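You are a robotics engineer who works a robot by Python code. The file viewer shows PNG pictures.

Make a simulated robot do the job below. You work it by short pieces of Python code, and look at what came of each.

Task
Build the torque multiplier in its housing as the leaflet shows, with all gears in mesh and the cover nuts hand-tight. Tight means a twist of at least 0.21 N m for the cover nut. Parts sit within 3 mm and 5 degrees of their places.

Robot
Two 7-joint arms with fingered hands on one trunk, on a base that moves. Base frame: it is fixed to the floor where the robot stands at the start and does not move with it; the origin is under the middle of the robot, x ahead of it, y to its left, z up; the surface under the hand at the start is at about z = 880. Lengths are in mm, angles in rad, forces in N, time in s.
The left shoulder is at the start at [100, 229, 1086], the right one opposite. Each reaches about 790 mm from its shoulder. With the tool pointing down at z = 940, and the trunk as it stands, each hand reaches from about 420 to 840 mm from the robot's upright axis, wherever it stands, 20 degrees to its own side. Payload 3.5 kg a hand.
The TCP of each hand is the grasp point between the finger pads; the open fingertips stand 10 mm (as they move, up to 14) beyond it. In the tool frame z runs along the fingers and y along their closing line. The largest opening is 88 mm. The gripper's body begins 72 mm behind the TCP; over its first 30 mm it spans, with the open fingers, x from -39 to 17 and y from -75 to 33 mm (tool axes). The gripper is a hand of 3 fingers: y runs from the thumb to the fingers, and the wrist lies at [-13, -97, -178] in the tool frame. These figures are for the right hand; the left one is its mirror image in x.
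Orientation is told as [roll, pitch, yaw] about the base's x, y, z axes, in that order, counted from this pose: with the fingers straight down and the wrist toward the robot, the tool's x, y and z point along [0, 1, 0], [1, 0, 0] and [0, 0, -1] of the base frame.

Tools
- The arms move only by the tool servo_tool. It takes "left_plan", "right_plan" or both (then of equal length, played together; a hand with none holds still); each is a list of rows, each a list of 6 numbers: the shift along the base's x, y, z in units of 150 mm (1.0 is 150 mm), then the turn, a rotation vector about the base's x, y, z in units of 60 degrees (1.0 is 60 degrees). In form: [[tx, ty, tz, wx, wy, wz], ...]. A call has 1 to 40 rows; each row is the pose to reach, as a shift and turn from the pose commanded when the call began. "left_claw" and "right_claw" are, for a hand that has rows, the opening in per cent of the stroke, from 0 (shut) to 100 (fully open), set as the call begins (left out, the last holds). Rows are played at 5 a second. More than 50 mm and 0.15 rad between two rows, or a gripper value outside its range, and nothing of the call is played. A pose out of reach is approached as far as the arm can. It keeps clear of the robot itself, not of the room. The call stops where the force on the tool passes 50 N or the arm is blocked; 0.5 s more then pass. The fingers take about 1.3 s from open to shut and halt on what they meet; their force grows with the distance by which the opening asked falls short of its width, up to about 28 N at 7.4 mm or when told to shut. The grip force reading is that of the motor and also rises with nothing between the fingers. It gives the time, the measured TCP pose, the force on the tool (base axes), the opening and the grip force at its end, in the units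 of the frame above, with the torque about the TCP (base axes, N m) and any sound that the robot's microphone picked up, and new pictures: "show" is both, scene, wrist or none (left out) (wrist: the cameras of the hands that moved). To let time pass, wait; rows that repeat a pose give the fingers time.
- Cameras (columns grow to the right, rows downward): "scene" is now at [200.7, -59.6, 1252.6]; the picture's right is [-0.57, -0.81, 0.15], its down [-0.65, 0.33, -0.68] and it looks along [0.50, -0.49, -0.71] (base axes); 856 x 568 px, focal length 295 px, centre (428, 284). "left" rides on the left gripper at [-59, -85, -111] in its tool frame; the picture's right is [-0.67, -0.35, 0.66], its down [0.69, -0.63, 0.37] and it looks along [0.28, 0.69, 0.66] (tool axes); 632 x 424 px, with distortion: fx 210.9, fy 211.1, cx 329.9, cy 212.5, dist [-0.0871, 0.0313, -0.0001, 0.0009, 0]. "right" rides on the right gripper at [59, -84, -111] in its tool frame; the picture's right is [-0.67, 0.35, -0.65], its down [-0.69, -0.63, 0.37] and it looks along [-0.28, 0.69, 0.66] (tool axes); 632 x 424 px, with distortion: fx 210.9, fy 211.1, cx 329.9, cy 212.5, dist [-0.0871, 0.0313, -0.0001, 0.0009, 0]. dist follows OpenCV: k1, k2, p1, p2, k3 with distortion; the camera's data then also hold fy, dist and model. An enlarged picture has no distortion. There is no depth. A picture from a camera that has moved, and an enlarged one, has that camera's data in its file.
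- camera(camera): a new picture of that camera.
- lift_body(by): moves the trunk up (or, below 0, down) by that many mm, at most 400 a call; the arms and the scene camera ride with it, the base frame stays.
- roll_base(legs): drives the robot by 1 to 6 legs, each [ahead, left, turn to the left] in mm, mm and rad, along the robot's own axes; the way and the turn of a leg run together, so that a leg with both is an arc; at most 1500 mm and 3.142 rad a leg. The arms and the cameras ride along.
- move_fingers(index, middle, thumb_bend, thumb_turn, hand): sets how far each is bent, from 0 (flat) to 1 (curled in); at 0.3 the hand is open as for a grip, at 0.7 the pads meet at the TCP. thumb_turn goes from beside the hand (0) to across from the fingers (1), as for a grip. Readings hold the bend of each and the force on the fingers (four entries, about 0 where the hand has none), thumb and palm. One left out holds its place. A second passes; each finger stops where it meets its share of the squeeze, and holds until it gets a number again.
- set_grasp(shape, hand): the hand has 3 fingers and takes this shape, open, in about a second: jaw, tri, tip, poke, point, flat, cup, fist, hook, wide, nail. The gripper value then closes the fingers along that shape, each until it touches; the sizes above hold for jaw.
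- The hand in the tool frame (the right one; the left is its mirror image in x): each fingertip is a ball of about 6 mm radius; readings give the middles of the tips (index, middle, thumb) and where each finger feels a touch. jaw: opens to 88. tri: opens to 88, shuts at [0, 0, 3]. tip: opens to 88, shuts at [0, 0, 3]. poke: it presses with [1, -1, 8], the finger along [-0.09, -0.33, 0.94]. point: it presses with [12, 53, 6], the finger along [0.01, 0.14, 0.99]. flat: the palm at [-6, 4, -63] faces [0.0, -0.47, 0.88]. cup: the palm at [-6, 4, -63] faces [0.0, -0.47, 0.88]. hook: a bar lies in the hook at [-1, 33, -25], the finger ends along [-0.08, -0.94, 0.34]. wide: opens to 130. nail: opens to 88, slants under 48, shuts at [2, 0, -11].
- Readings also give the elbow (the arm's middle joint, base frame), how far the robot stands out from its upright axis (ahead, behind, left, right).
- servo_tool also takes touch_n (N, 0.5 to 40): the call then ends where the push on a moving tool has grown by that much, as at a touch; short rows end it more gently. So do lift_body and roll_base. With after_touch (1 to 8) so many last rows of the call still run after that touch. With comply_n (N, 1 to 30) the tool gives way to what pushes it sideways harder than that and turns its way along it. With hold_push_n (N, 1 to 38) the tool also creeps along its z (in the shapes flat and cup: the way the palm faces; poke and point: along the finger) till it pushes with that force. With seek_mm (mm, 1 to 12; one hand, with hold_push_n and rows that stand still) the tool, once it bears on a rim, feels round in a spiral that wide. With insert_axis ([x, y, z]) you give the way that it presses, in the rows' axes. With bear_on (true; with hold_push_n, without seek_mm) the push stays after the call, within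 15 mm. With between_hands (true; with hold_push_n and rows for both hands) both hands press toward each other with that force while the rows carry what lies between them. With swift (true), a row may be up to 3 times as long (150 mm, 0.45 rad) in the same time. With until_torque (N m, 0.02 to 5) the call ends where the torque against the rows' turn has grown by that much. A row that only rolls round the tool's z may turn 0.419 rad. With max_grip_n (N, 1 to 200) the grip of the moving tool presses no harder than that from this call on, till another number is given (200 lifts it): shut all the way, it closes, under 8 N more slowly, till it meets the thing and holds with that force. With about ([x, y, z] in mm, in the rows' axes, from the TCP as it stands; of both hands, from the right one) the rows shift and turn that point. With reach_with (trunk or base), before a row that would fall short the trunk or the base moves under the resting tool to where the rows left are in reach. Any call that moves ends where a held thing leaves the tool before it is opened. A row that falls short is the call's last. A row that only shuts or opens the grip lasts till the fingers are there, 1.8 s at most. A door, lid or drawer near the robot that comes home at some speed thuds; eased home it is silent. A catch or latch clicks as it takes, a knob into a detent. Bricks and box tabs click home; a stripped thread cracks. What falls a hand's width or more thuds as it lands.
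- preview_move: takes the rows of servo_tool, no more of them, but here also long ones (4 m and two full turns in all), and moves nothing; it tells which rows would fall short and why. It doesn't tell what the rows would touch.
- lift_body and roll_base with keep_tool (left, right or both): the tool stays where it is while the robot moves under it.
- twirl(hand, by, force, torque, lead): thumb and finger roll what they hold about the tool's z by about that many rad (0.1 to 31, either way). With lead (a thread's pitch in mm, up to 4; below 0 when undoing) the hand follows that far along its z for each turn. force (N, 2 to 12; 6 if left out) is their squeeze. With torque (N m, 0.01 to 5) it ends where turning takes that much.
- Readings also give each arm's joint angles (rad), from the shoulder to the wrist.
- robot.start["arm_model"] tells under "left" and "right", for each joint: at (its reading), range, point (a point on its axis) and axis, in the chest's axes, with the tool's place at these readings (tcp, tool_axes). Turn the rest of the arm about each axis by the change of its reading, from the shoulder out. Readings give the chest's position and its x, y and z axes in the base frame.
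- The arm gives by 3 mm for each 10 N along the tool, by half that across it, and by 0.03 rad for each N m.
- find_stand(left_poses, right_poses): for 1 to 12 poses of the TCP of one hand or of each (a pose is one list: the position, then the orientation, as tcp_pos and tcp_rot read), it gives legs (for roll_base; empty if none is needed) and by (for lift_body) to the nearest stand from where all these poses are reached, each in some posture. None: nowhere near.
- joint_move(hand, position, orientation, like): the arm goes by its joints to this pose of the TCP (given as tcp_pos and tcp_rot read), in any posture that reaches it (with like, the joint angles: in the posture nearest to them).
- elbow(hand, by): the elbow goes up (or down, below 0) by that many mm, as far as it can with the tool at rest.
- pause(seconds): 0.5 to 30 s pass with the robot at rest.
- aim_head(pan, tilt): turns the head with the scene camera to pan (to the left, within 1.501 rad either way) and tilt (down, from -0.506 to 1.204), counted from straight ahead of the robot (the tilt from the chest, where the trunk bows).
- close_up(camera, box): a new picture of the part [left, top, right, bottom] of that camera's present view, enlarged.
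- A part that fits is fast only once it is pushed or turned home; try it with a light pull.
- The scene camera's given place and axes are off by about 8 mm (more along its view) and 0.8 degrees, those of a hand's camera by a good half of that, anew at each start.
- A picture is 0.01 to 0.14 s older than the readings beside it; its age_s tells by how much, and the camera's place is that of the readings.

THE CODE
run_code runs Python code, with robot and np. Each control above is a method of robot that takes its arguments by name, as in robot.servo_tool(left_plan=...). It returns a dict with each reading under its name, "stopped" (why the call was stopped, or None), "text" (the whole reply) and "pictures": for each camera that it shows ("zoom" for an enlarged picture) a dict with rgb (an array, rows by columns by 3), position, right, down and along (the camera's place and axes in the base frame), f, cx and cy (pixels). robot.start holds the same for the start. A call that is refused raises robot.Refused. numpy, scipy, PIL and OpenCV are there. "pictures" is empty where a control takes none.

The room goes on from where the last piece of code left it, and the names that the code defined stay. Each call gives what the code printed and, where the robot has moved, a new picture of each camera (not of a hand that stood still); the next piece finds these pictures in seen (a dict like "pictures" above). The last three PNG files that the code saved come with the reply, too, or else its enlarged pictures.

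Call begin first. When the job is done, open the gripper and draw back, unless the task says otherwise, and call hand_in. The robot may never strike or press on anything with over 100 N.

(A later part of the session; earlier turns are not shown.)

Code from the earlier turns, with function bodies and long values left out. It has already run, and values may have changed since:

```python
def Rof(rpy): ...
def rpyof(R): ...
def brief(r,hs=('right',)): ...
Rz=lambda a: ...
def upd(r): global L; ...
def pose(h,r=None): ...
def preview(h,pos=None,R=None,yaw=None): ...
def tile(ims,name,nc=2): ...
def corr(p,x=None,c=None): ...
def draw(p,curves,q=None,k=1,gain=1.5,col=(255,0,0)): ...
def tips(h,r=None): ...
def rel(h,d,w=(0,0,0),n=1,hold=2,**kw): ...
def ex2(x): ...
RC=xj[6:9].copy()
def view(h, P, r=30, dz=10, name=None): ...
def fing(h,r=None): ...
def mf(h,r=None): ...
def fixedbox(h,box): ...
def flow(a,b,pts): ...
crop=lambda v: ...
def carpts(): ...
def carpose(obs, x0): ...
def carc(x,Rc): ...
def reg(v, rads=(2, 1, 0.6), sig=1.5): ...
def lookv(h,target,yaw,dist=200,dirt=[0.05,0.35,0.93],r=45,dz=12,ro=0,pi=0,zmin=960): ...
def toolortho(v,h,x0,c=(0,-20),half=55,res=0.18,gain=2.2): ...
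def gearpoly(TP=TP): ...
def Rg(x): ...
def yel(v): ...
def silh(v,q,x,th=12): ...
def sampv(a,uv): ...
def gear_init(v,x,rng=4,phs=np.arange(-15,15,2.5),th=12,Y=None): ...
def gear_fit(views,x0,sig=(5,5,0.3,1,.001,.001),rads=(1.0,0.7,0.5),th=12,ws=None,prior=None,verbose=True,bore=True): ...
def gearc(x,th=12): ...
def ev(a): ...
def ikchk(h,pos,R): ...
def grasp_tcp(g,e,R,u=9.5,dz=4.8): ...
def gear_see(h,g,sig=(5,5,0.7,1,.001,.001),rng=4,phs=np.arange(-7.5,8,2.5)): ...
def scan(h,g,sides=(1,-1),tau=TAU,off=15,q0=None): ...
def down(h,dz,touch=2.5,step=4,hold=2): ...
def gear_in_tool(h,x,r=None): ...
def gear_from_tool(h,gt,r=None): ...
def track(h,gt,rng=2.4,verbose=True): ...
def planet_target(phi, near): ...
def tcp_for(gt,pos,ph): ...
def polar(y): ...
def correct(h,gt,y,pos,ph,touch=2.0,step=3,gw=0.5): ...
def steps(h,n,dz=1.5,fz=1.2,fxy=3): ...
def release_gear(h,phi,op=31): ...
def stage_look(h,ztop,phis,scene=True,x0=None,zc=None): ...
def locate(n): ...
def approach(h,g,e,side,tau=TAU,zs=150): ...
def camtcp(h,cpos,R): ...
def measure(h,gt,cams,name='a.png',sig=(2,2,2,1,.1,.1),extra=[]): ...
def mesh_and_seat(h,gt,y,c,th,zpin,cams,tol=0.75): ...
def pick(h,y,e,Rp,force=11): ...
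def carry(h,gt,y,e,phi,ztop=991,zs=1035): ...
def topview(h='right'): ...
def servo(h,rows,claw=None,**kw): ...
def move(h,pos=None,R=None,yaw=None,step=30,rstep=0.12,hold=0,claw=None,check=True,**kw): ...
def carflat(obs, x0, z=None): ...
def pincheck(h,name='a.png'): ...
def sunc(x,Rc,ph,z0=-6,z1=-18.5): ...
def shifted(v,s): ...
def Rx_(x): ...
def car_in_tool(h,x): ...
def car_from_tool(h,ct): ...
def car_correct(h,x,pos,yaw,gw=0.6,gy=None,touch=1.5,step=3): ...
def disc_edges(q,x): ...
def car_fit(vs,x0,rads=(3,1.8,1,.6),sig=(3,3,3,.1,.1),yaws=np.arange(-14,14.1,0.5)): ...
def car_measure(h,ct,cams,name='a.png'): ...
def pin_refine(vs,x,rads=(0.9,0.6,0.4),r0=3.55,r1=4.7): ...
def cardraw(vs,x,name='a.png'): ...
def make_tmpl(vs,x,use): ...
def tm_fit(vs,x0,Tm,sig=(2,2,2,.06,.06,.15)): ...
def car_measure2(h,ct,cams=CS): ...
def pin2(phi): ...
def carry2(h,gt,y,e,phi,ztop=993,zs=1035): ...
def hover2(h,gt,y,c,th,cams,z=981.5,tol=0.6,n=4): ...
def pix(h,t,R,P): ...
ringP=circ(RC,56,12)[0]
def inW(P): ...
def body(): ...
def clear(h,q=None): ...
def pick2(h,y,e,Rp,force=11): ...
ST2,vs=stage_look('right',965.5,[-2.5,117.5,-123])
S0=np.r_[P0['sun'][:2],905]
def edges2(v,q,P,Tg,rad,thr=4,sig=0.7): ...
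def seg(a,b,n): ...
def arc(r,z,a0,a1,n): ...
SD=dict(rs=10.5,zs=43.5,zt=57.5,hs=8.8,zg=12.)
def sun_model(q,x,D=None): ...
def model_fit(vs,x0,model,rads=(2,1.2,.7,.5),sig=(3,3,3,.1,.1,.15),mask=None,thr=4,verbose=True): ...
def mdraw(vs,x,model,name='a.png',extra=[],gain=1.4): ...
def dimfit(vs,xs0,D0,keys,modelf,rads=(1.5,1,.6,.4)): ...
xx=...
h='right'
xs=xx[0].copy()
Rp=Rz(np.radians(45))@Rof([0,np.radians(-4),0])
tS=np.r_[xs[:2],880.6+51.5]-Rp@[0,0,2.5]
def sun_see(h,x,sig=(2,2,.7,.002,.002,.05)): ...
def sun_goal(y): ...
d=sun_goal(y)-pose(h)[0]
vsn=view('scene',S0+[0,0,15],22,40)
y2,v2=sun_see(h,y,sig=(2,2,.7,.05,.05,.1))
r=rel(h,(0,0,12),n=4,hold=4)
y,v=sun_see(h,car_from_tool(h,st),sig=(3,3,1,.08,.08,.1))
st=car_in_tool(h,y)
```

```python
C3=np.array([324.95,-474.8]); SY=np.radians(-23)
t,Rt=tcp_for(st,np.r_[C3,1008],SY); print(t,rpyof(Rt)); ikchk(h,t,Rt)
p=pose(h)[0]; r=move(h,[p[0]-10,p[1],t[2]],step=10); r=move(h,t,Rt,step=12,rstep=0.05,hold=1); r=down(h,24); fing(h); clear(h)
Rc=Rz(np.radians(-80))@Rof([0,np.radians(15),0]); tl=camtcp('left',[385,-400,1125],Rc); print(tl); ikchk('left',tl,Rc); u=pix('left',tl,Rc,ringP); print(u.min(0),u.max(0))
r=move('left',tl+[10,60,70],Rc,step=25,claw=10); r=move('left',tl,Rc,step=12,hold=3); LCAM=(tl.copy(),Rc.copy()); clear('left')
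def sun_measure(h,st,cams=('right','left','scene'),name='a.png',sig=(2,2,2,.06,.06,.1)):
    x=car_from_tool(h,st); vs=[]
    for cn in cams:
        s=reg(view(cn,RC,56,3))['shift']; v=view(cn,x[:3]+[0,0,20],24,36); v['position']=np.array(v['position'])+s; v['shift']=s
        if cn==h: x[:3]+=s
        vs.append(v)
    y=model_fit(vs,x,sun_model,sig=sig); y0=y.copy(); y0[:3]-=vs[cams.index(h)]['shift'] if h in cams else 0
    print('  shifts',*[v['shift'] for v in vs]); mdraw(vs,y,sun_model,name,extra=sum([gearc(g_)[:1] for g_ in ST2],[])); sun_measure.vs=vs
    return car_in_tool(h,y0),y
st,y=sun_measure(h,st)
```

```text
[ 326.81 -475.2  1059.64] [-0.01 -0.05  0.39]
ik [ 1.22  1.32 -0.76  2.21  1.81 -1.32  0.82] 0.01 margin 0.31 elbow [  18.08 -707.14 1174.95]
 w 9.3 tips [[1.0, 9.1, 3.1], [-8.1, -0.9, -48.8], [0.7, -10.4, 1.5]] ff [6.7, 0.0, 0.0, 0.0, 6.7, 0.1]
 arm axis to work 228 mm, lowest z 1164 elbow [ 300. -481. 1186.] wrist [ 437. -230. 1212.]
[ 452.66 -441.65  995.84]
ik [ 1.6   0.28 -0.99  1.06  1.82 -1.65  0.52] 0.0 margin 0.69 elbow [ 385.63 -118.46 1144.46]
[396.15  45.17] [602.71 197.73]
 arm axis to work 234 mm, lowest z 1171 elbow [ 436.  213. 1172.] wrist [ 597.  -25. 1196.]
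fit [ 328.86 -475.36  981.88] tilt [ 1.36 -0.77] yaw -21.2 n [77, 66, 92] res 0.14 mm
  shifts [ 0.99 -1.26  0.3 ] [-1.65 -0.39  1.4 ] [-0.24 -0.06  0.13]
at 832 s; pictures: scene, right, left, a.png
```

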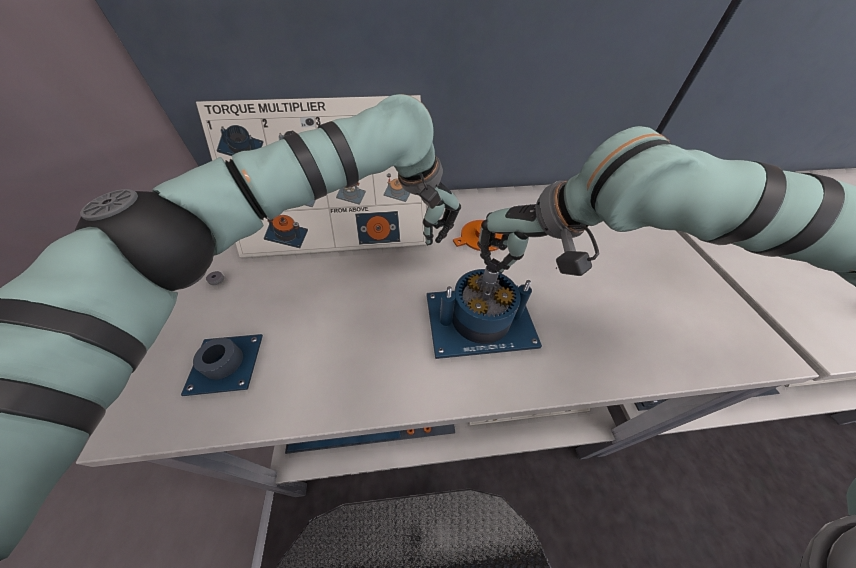

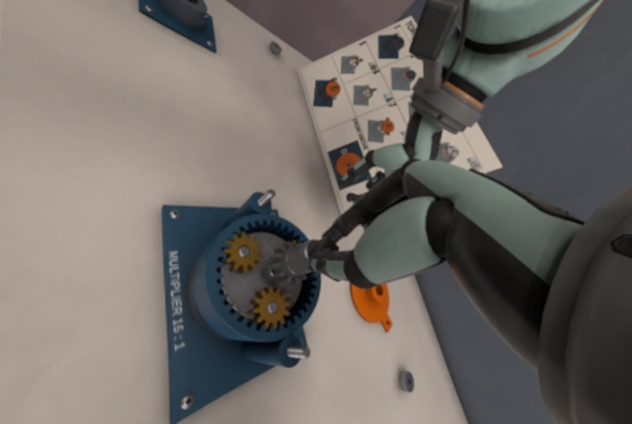

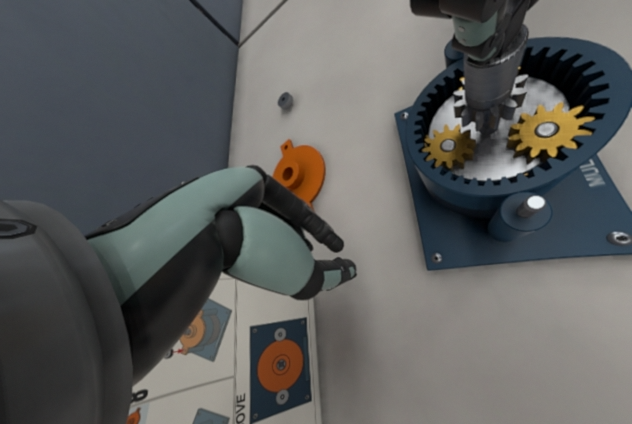

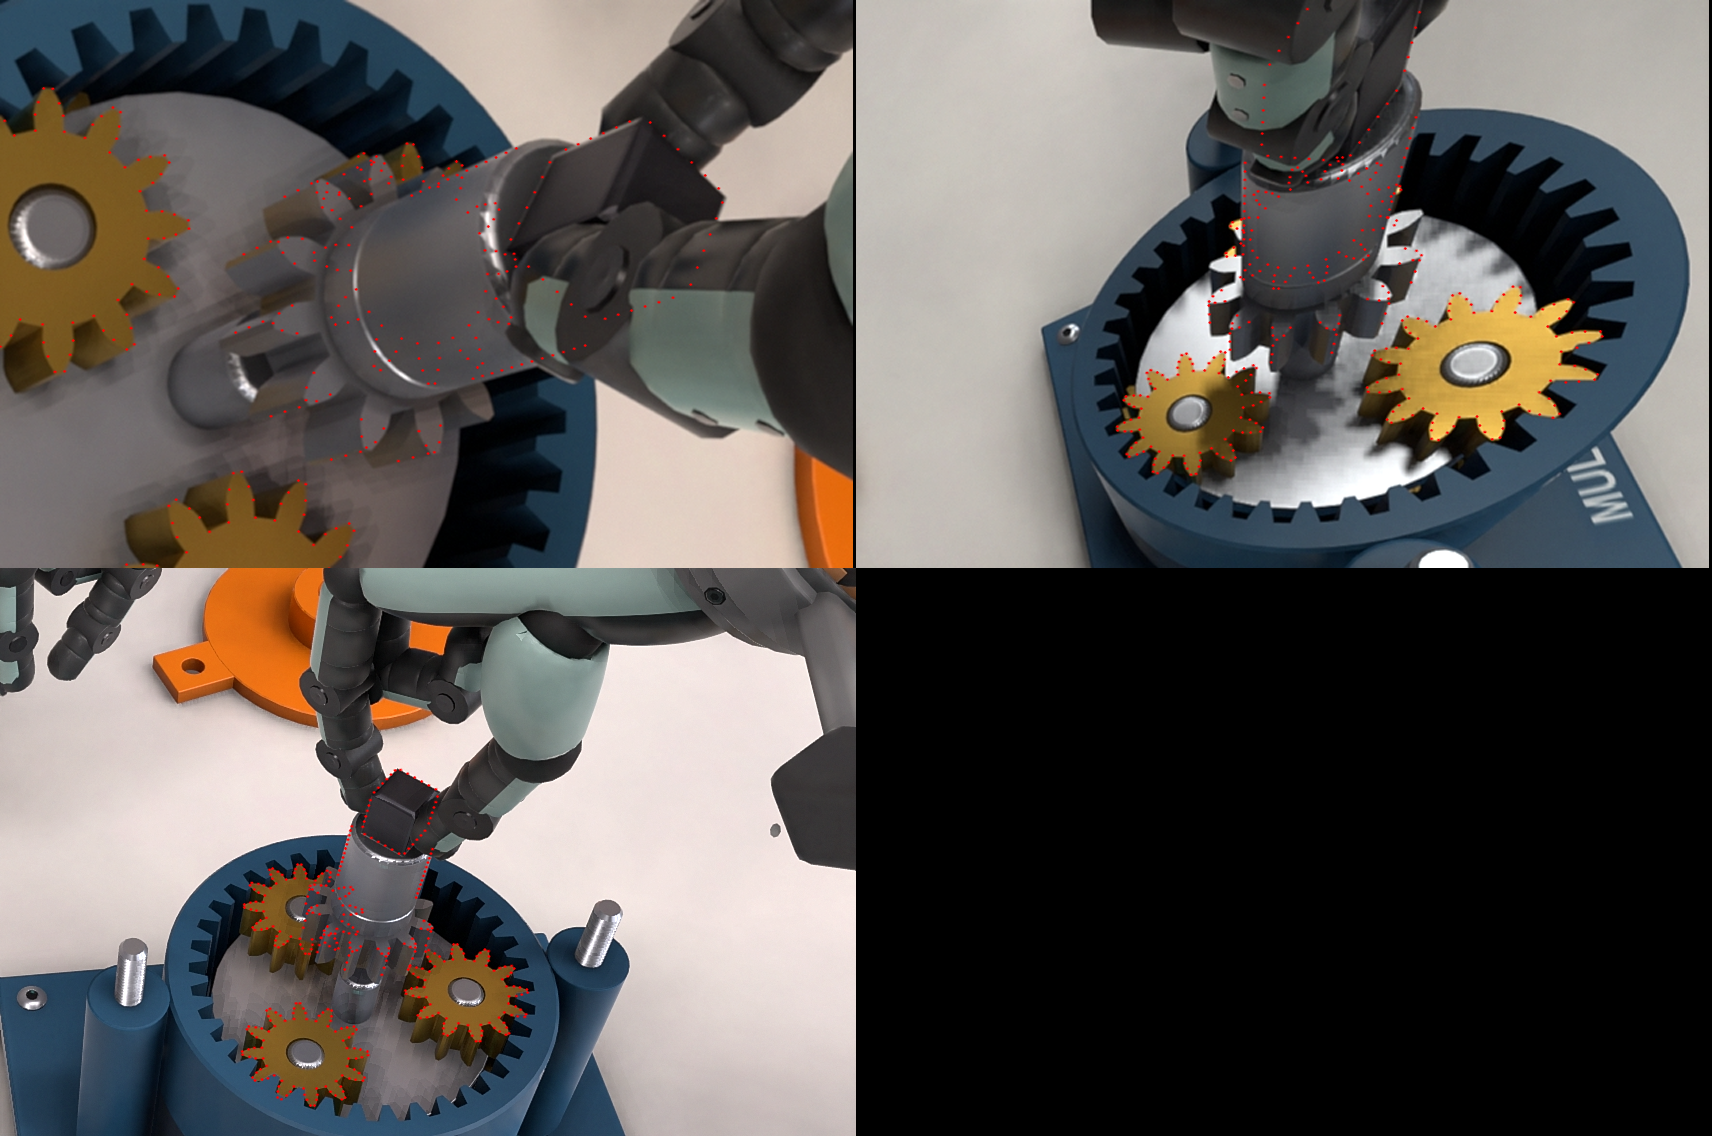

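```python
for i in range(4):
    r=car_correct(h,y,np.r_[C3,973.8],SY,gw=0.7,gy=0.8,step=2); st,y=sun_measure(h,st); off=y[:2]-C3; print('  off',off)
    if (np.linalg.norm(off)<0.5 and abs(np.degrees(y[5]-SY))<1.5) or r['stopped']: break
```

```text
correct [-3.38  1.48 -8.07] [-0.95  0.55 -1.47]
  -> None [-0.22 -0.01 -1.55] 7.5
fit [ 325.75 -472.99  973.35] tilt [ 0.03 -0.66] yaw -22.5 n [91, 78, 94] res 0.14 mm
  shifts [ 1.05 -0.13  1.1 ] [-1.63 -0.39  1.32] [-0.23 -0.14  0.11]
  off [0.8  1.81]
correct [-0.37 -1.79  0.46] [-0.02  0.46 -0.44]
  -> None [ 0.13  0.19 -1.15] 8.2
fit [ 323.87 -474.43  974.07] tilt [0.25 1.25] yaw -25.6 n [76, 68, 87] res 0.14 mm
  shifts [ 0.64 -0.8   0.87] [-1.66 -0.44  1.32] [-0.24 -0.09  0.08]
  off [-1.08  0.37]
correct [ 0.26 -0.24 -0.27] [-0.15 -0.88  2.06]
  -> None [-0.33 -0.24 -1.31] 8.2
fit [ 324.33 -475.38  974.31] tilt [-0.1   0.32] yaw -24.1 n [80, 63, 89] res 0.13 mm
  shifts [-0.62 -0.39 -0.08] [-1.69 -0.39  1.3 ] [-0.24 -0.15  0.15]
  off [-0.62 -0.58]
correct [ 0.41  0.52 -0.5 ] [ 0.07 -0.22  0.88]
  -> None [-0.4  -0.16 -1.28] 8.0
fit [ 324.83 -474.98  973.91] tilt [-0.13  0.2 ] yaw -21.0 n [77, 76, 94] res 0.14 mm
  shifts [ 1.2  -0.1   0.19] [-1.56 -0.42  1.33] [-0.27 -0.09  0.06]
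  off [-0.12 -0.18]
at 838 s; pictures: scene, right, a.png
```

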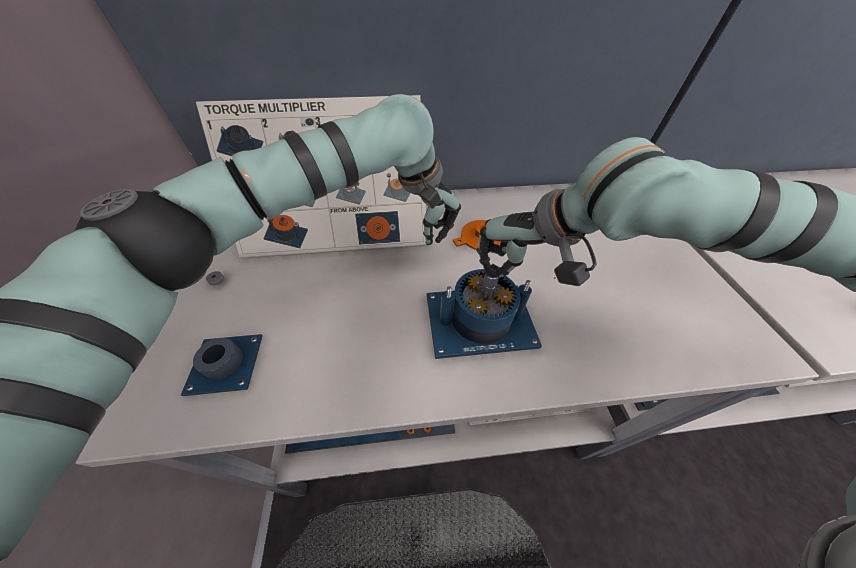

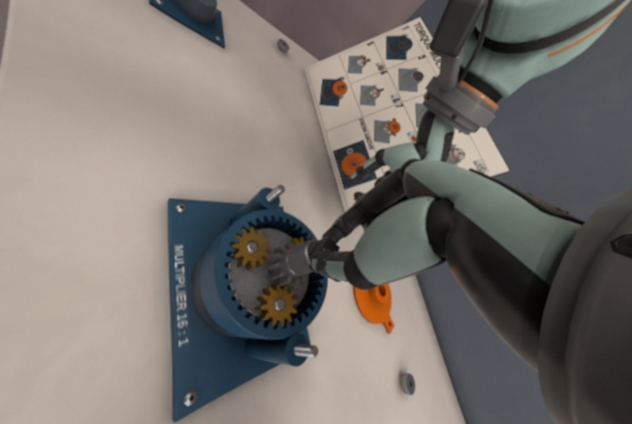

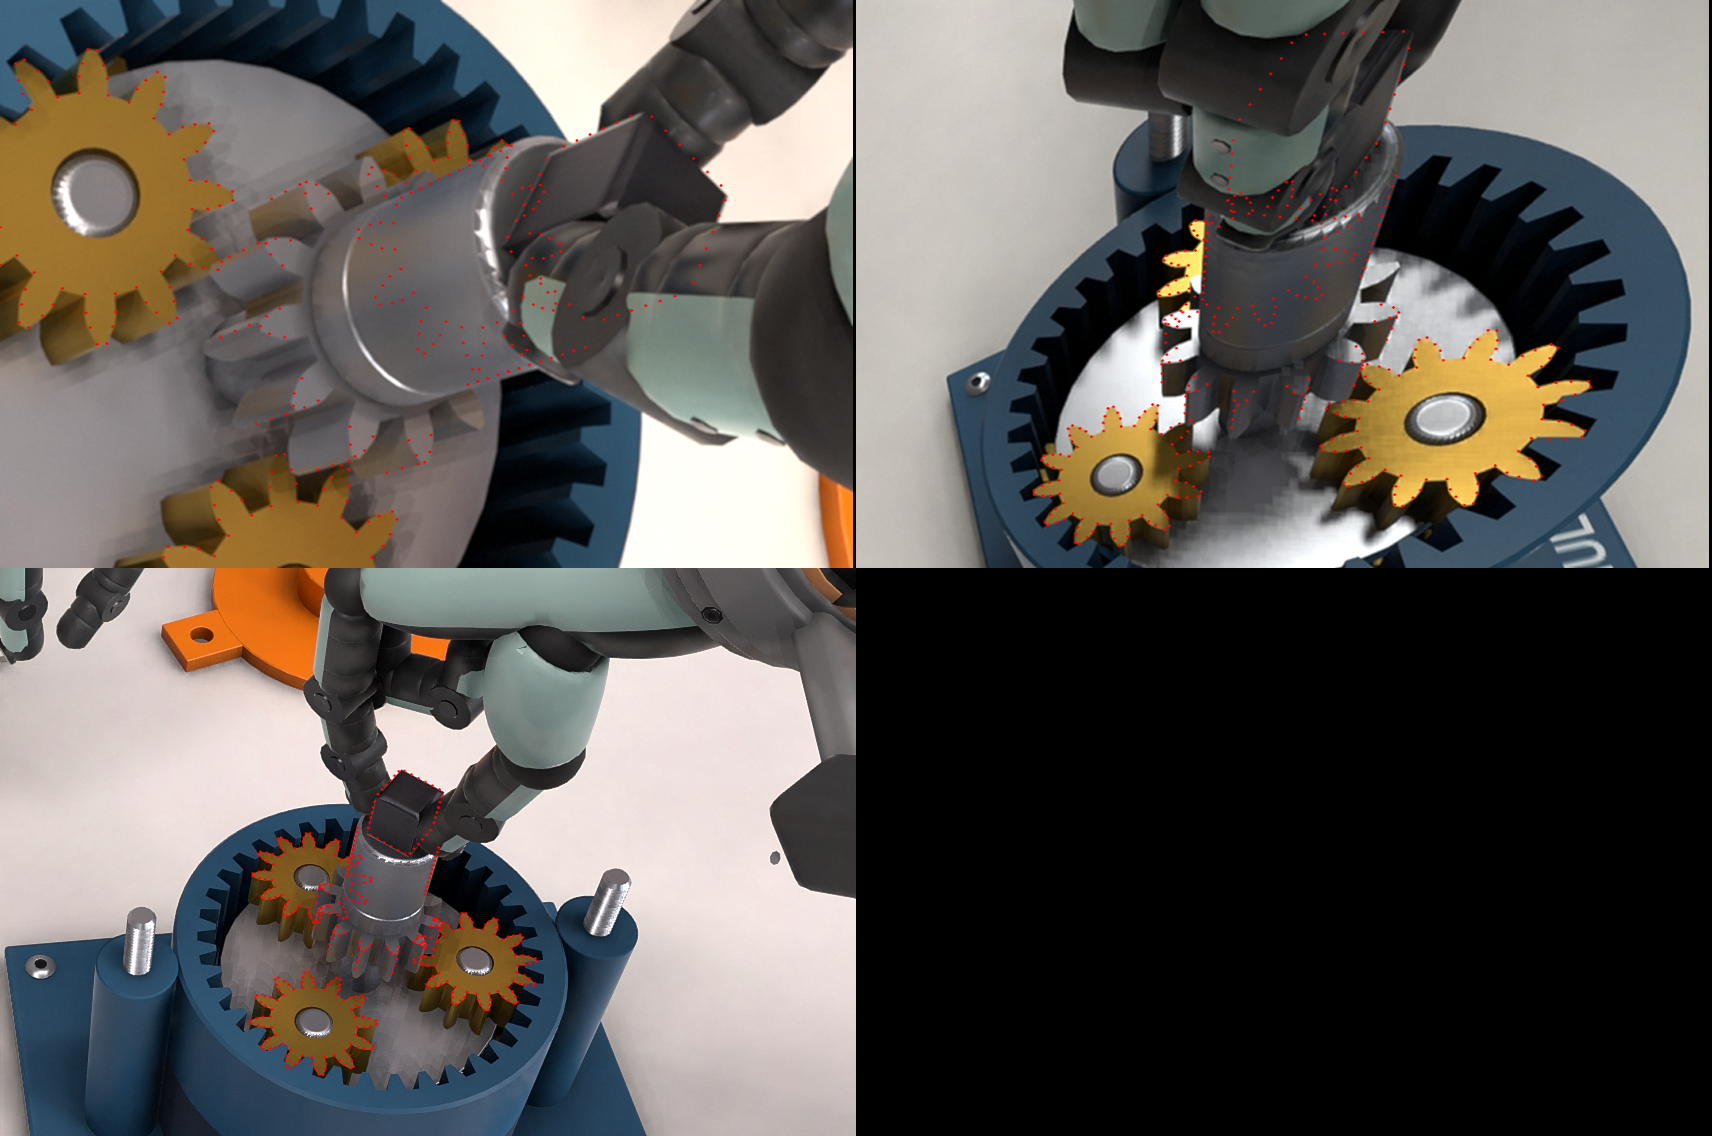

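```python
r=rel(h,(0,0,-1),(0,0,np.radians(-1.2)),hold=2); print(mf(h))
ok=steps(h,3,fz=0.0); st,y=sun_measure(h,st); print(ok,y[:2]-C3)
if ok:
    ok=steps(h,4,fz=0.0); st,y=sun_measure(h,st); print(ok,y[:2]-C3)
```

```text
[ 0.04 -0.36 -1.54]
[325.3, -474.6, 1023.5] [ 0.48 -0.1  -1.94] [6.5, 0.0, 0.1, 0.0, 6.7, 0.0] 8.0
[324.9, -474.6, 1022.9] [-0.05  0.24 -1.37] [6.6, 0.1, 0.0, 0.0, 6.6, 0.0] 8.0
[324.3, -475.7, 1022.3] [-0.29 -0.05 -1.29] [6.6, 0.1, 0.1, 0.1, 6.5, 0.0] 8.0
fit [ 325.38 -474.96  967.87] tilt [0.26 0.46] yaw -21.8 n [87, 69, 94] res 0.14 mm
  shifts [ 1.23  0.42 -0.98] [-1.59 -0.41  1.33] [-0.3  -0.08  0.08]
True [ 0.43 -0.16]
[325.2, -473.8, 1020.7] [-0.15  0.01 -1.89] [6.6, 0.0, 0.0, 0.1, 6.5, 0.0] 8.0
[325.6, -474.0, 1020.6] [ 0.03  0.02 -1.45] [6.6, 0.1, 0.1, 0.0, 6.6, 0.0] 8.0
[326.9, -475.3, 1017.6] [-0.08 -0.58 -1.44] [6.5, 0.1, 0.0, 0.1, 6.6, 0.0] 8.0
[325.2, -476.8, 1015.7] [-0.21  0.15 -1.47] [6.8, 0.0, 0.1, 0.0, 6.9, 0.0] 8.1
fit [ 324.74 -474.95  963.15] tilt [1.18 0.6 ] yaw -21.9 n [94, 65, 98] res 0.15 mm
  shifts [-0.12  0.75  0.93] [-1.55 -0.41  1.34] [-0.26 -0.17  0.08]
True [-0.21 -0.15]
at 845 s; pictures: scene, right, a.png
```

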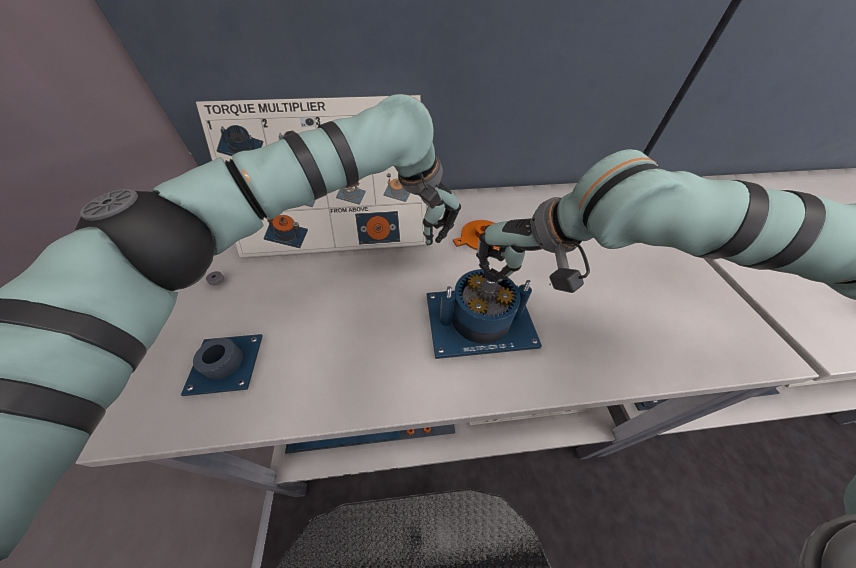

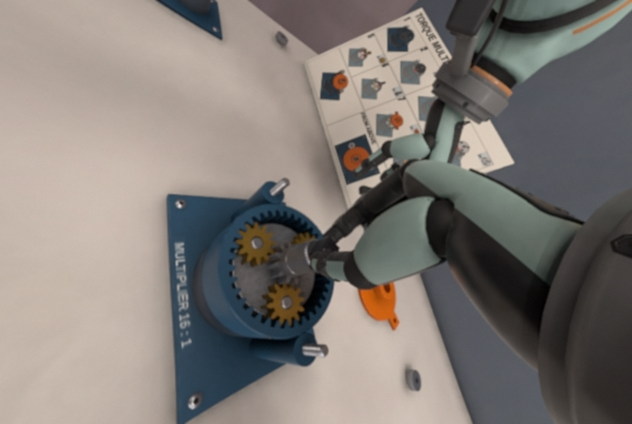

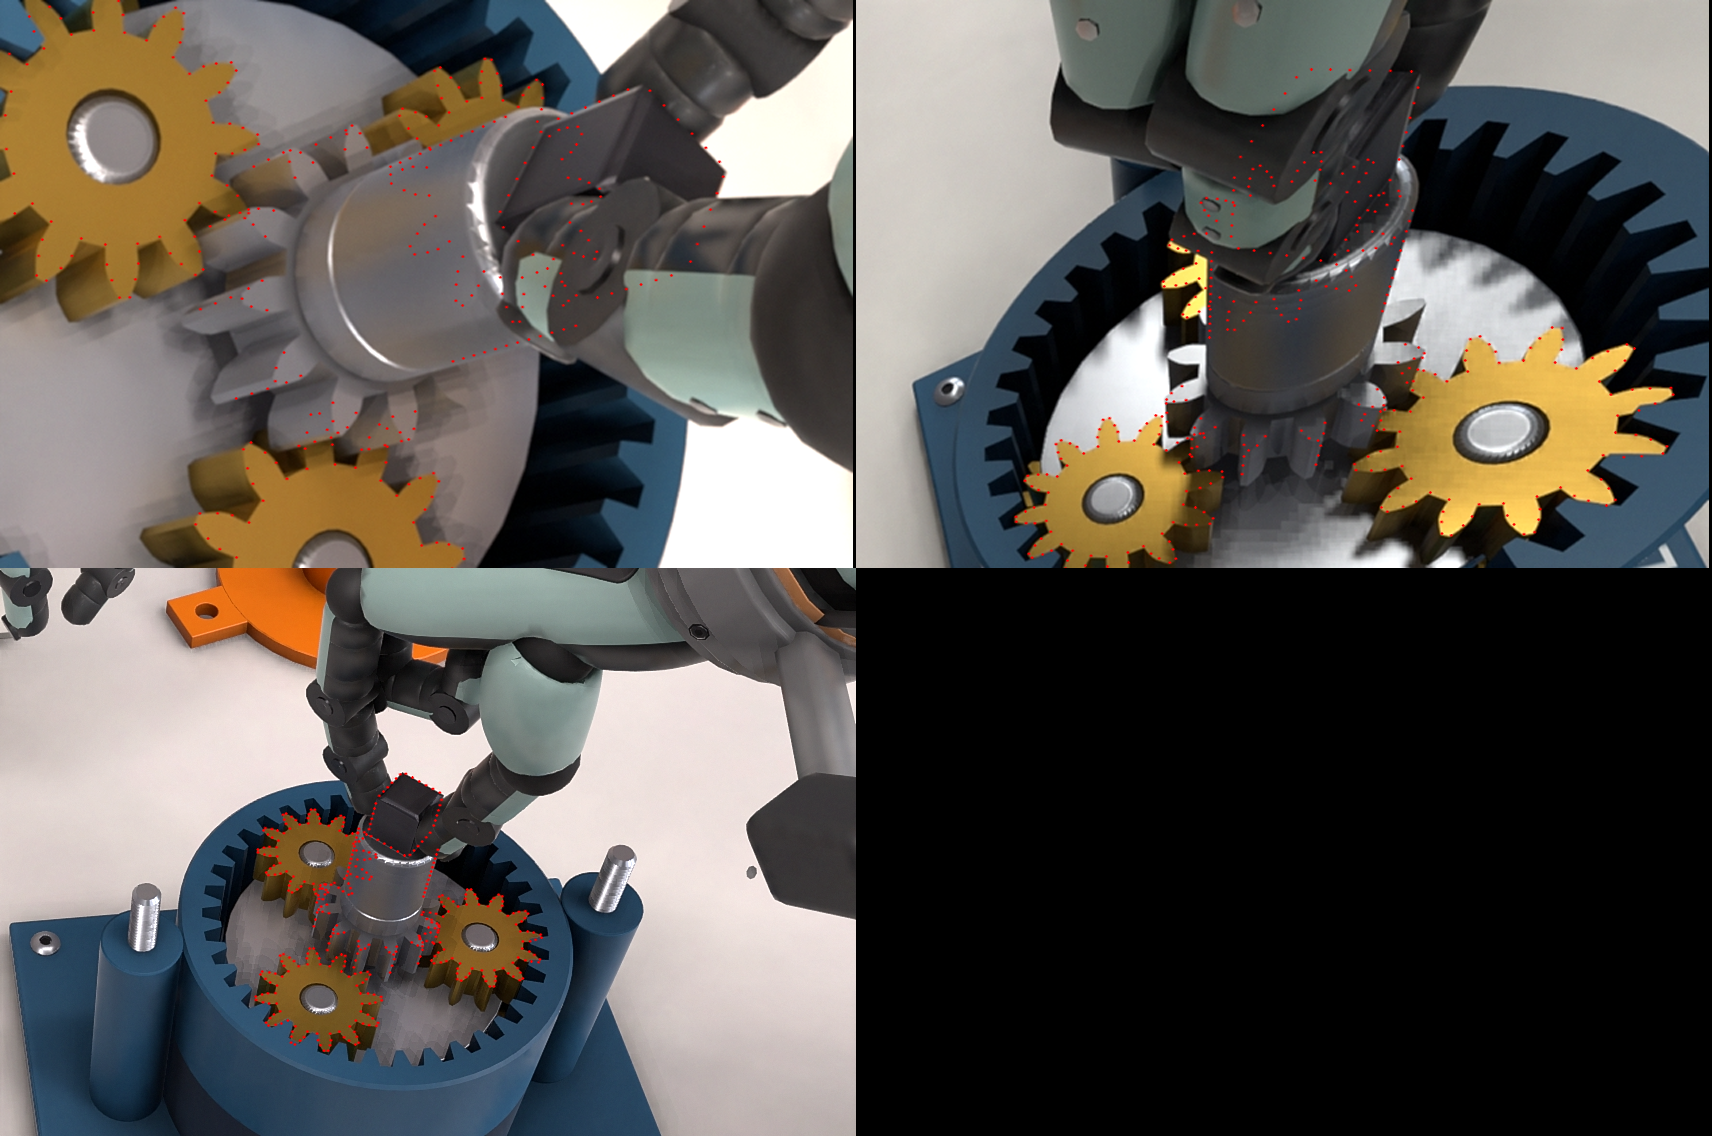

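```python
ok=steps(h,8,fz=0.3); st,y=sun_measure(h,st); print(ok,y[:2]-C3)
```

```text
[326.0, -475.9, 1014.2] [-0.08 -0.15 -1.55] [7.4, 0.0, 0.1, 0.0, 7.4, 0.0] 8.5
[325.3, -475.5, 1011.4] [ 0.14  0.07 -1.56] [7.3, 0.0, 0.0, 0.0, 7.3, 0.0] 8.5
[325.4, -475.0, 1010.8] [-0.04  0.12 -1.47] [6.6, 0.0, 0.1, 0.1, 6.7, 0.0] 8.4
[326.3, -474.2, 1008.1] [ 0.05 -0.07 -1.8 ] [6.6, 0.0, 0.1, 0.1, 6.7, 0.1] 8.4
[325.5, -474.5, 1006.8] [-0.06 -0.28 -1.41] [6.7, 0.1, 0.0, 0.0, 6.6, 0.1] 8.4
[325.3, -473.4, 1005.3] [-0.58 -0.26  0.34] [6.5, 0.0, 0.0, 0.0, 7.0, 0.0] 8.4
fit [ 325.11 -474.76  953.61] tilt [-0.25  0.34] yaw -21.9 n [85, 70, 90] res 0.15 mm
  shifts [-0.06 -1.23  1.33] [-1.62 -0.5   1.21] [-0.26 -0.05  0.16]
False [0.16 0.04]
at 850 s; pictures: scene, right, a.png
```

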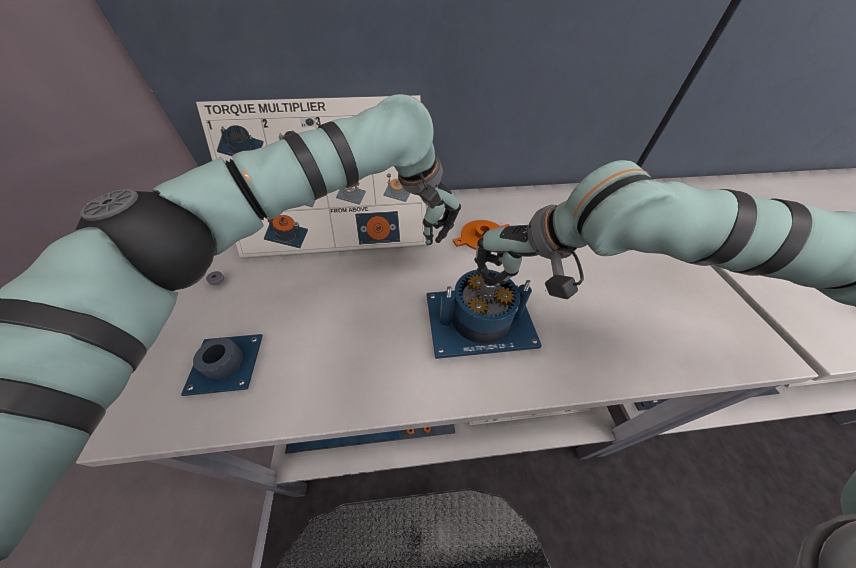

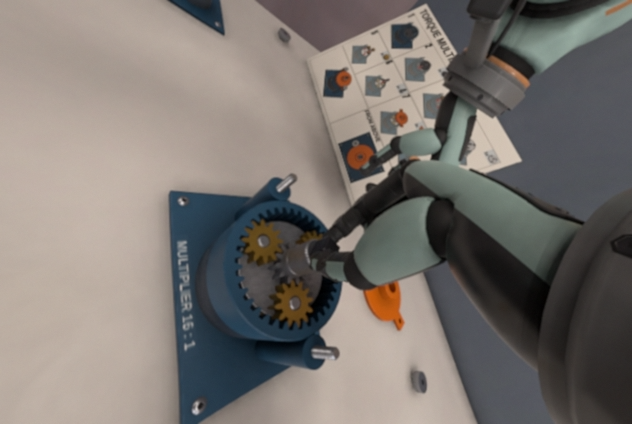

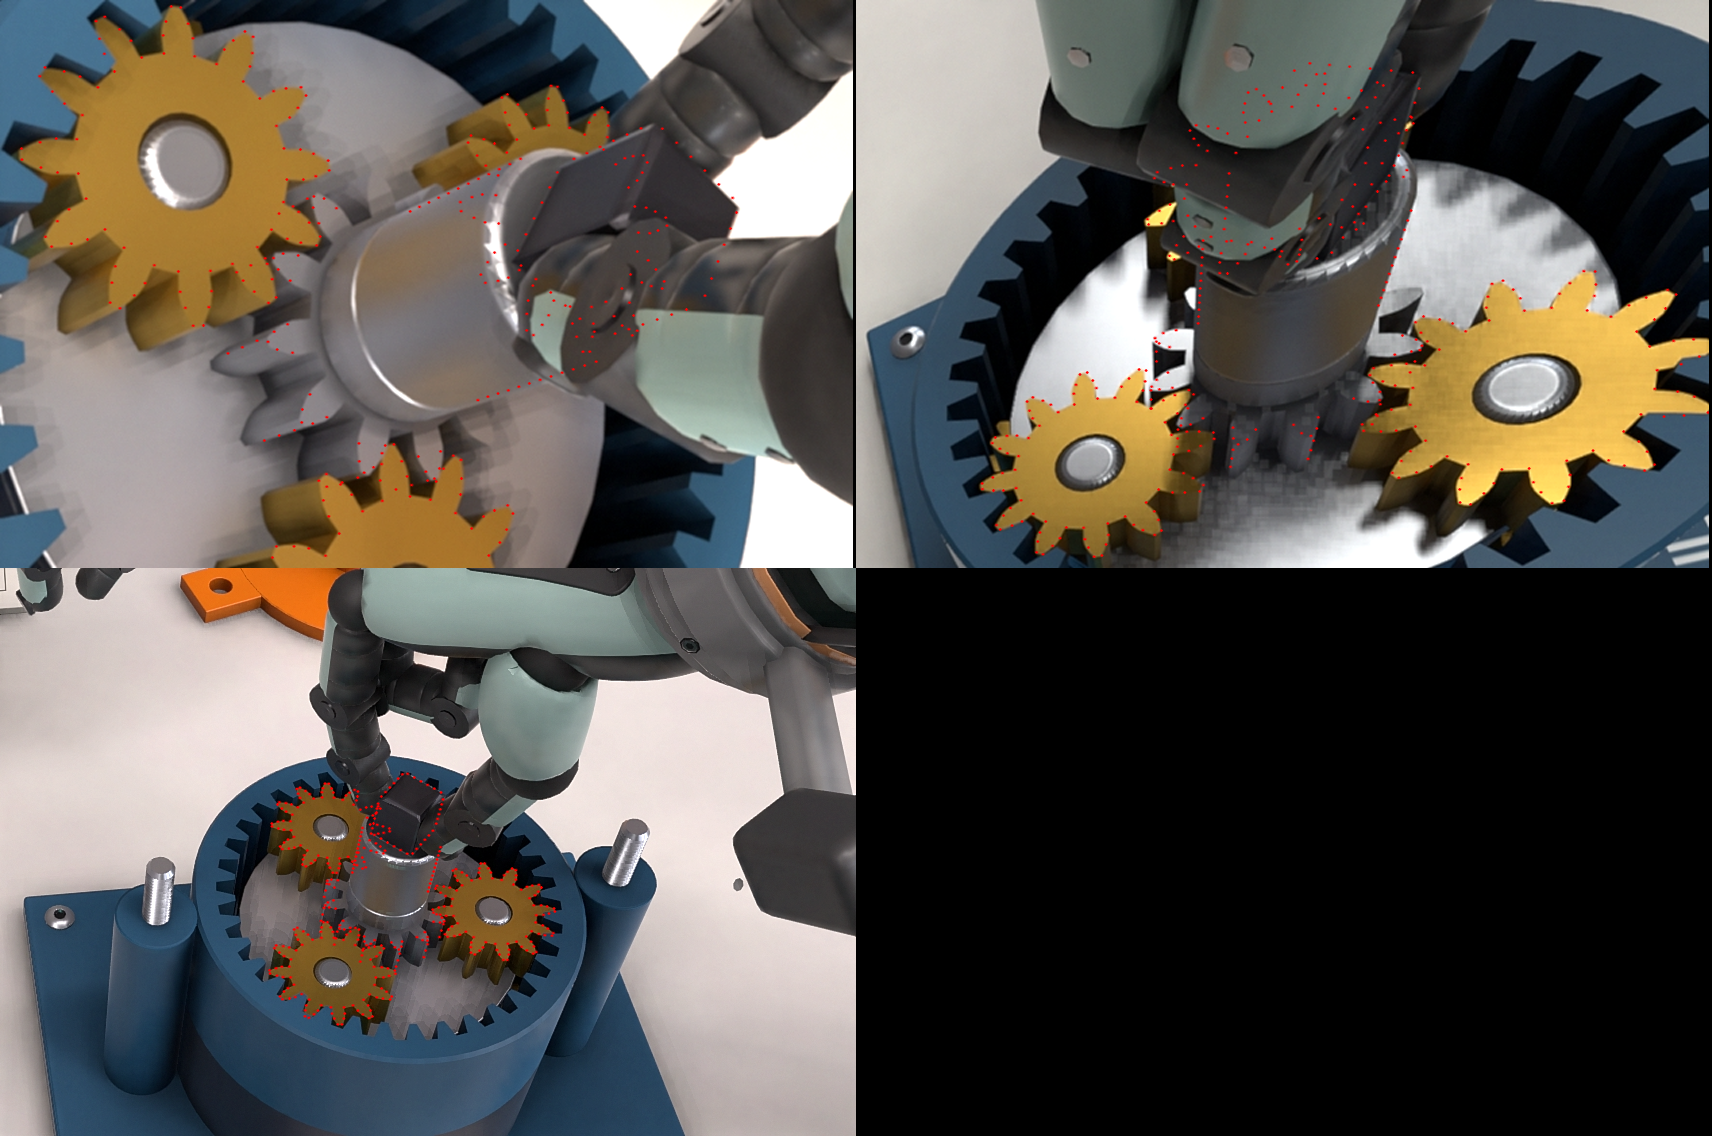

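```python
r=rel(h,(0,0,0.3),hold=0)
for i in range(3):
    r=rel(h,(0,0,0),(0,0,np.radians(-15)),n=6,hold=2,touch_n=3); print(r['stopped'],mf(h),r[h+'_moment'],r[h+'_finger forces'],r[h+'_gripper_width'])
    if r['stopped']: break
st,y=sun_measure(h,st,sig=(1,1,1,.03,.03,.2))
vs=sun_measure.vs; mdraw(vs,y,sun_model,'a.png',extra=sum([gearc(g_)[1:] for g_ in ST2],[]))
```

```text
None [ 0.13 -0.15 -1.42] [-0.01, 0.0, 0.01] [7.2, 0.0, 0.0, 0.2, 7.4, 0.1] 8.9
None [-0.43 -0.28  0.38] [0.0, 0.0, 0.01] [5.5, 0.0, 0.0, 0.0, 6.0, 0.0] 9.6
None [ 0.04 -0.03 -1.06] [-0.03, -0.02, 0.03] [4.8, 0.0, 0.0, 0.0, 4.4, 0.0] 9.7
fit [ 324.13 -477.52  954.37] tilt [-3.75  1.75] yaw -65.5 n [65, 40, 54] res 0.16 mm
  shifts [-1.2  -1.85  0.92] [-1.57 -0.41  1.26] [-0.31 -0.11  0.09]
at 856 s; pictures: scene, right, a.png
```

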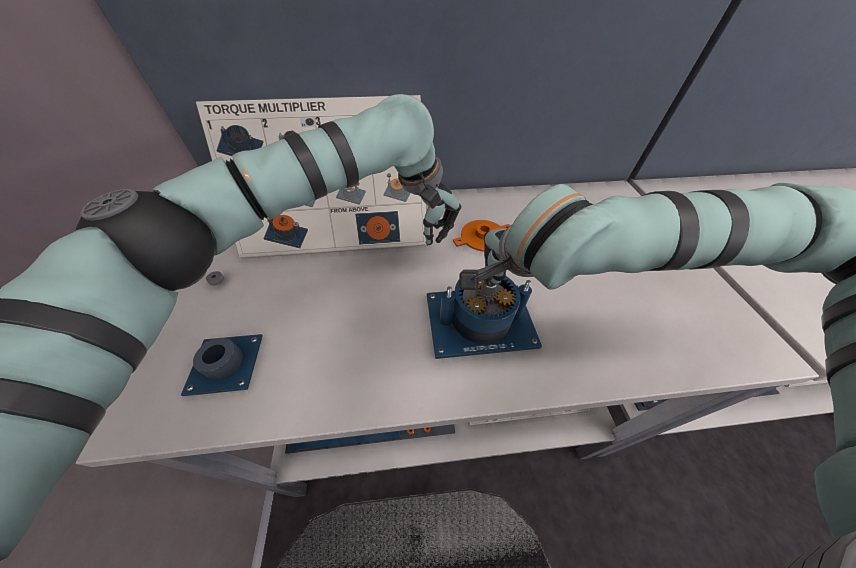

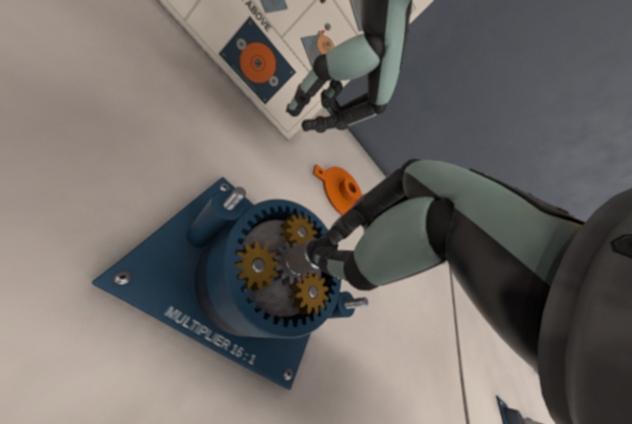

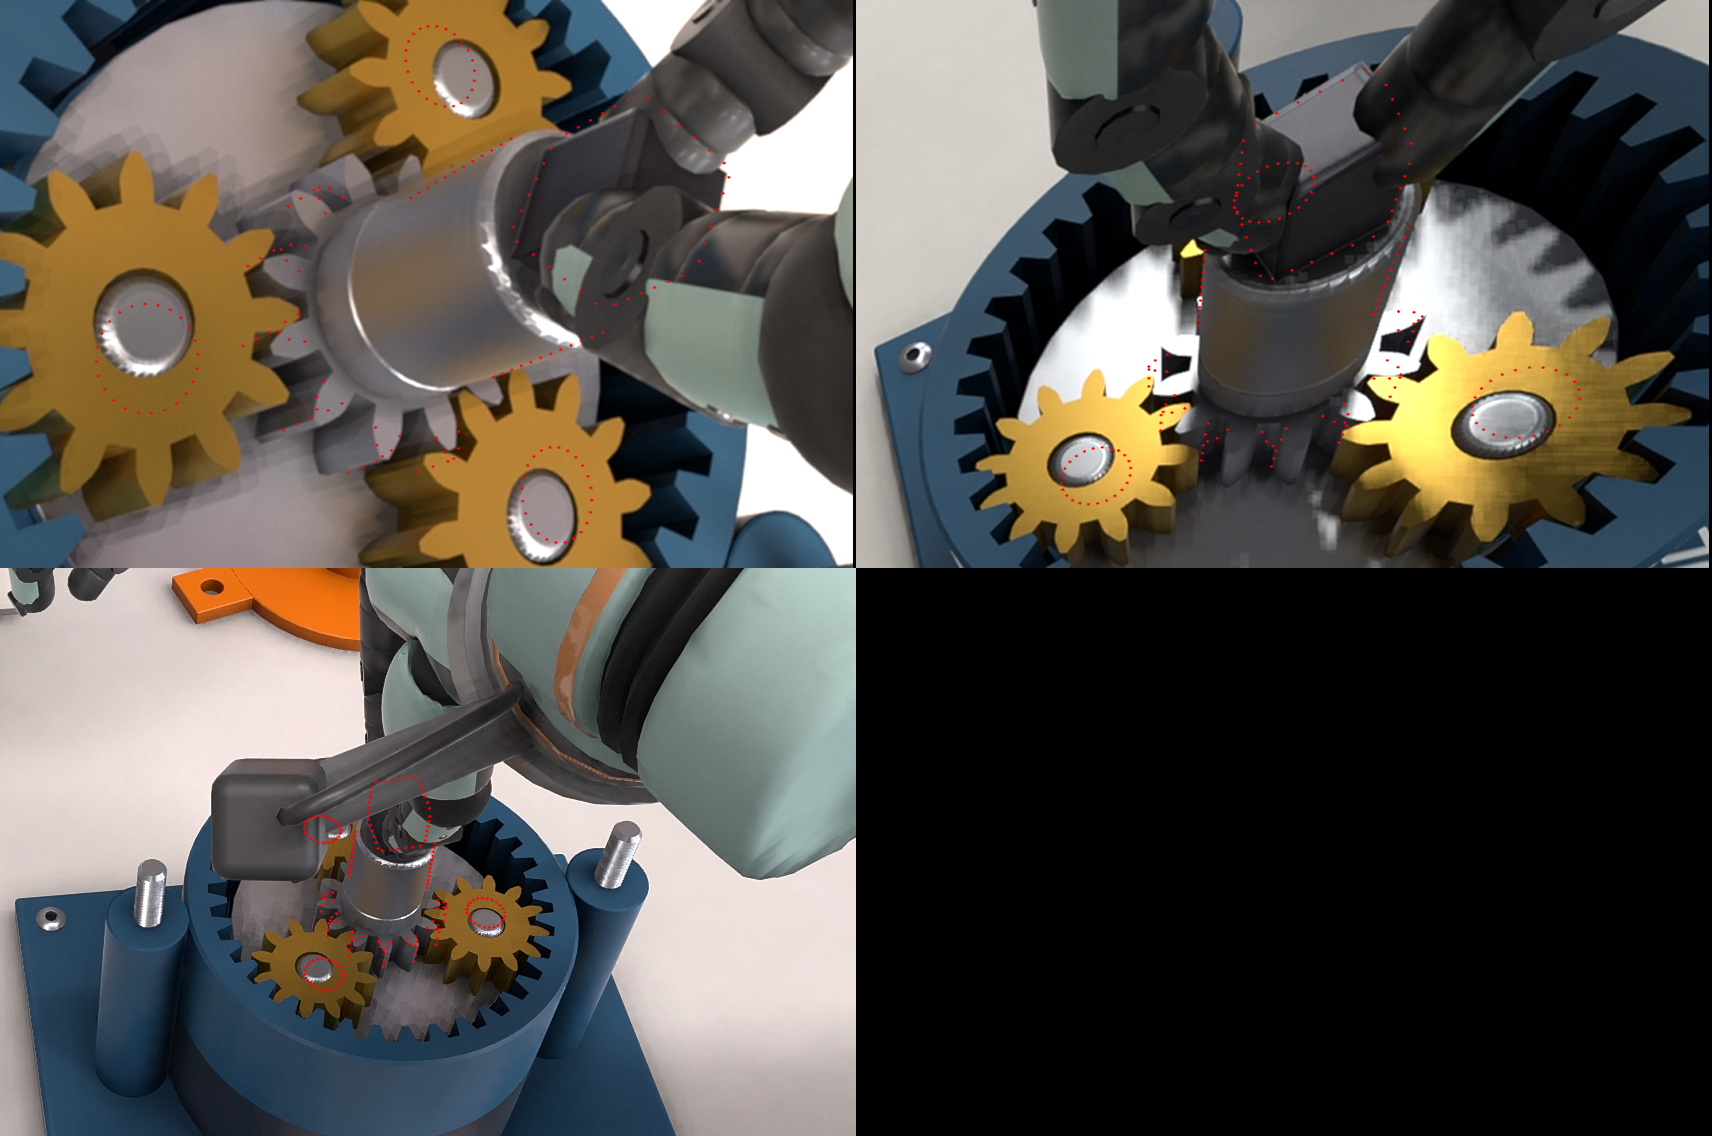

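```python
r=servo(h,[[0]*6]*6,claw=30); print(mf(h)); fing(h)
r=rel(h,(0,0,20),n=5,hold=2); print(mf(h),r[h+'_finger forces'])
r=rel(h,(0,0,30),n=3,hold=0)
R=Rz(np.radians(20))@Rof([0,np.radians(20),0]); t=camtcp('right',[305,-545,1165],R); print(t); r=move(h,t,R,step=15,hold=3)
vs=[reg(view(cn,RC+[0,0,10],54,22)) for cn in ('right','left','scene')]
best=None
for yw in np.arange(-66,-40,4):
    x1=model_fit(vs,np.r_[325,-474.8,953.6,0,0,np.radians(yw)],sun_model,sig=(.5,.5,.5,.01,.01,.1),rads=(1,.7,.5),verbose=False); print(yw,x1[:3],np.degrees(x1[3:]),round(model_fit.cost,3))
    if best is None or model_fit.cost<best[0]: best=(model_fit.cost,x1)
XS=best[1]; mdraw(vs,XS,sun_model)
```

```text
[ 0.13 -0.12  0.04]
 w 28.2 tips [[0.1, 19.2, 2.8], [-8.5, -1.9, -39.7], [-1.5, -19.9, 2.2]] ff [0.1, 0.0, 0.1, 0.1, 0.0, 0.0]
[ 0.38 -0.05  0.06] [0.0, 0.0, 0.1, 0.0, 0.0, 0.1]
[ 363.98 -586.43 1031.86]
-66 [ 324.82 -475.03  953.51] [ -0.28  -0.03 -63.51] 0.321
-62 [ 325.   -474.96  953.39] [  0.3   -0.12 -57.15] 0.317
-58 [ 324.81 -475.05  953.35] [  0.16  -0.01 -56.32] 0.319
-54 [ 324.83 -474.99  953.38] [  0.23  -0.03 -56.27] 0.318
-50 [ 325.02 -474.87  953.49] [  0.03   0.   -50.17] 0.348
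-46 [ 324.5  -474.49  953.3 ] [  0.61   0.3  -47.47] 0.403
-42 [ 324.73 -474.88  953.27] [ -0.04   0.02 -41.91] 0.361
at 863 s; pictures: scene, right, a.png
```

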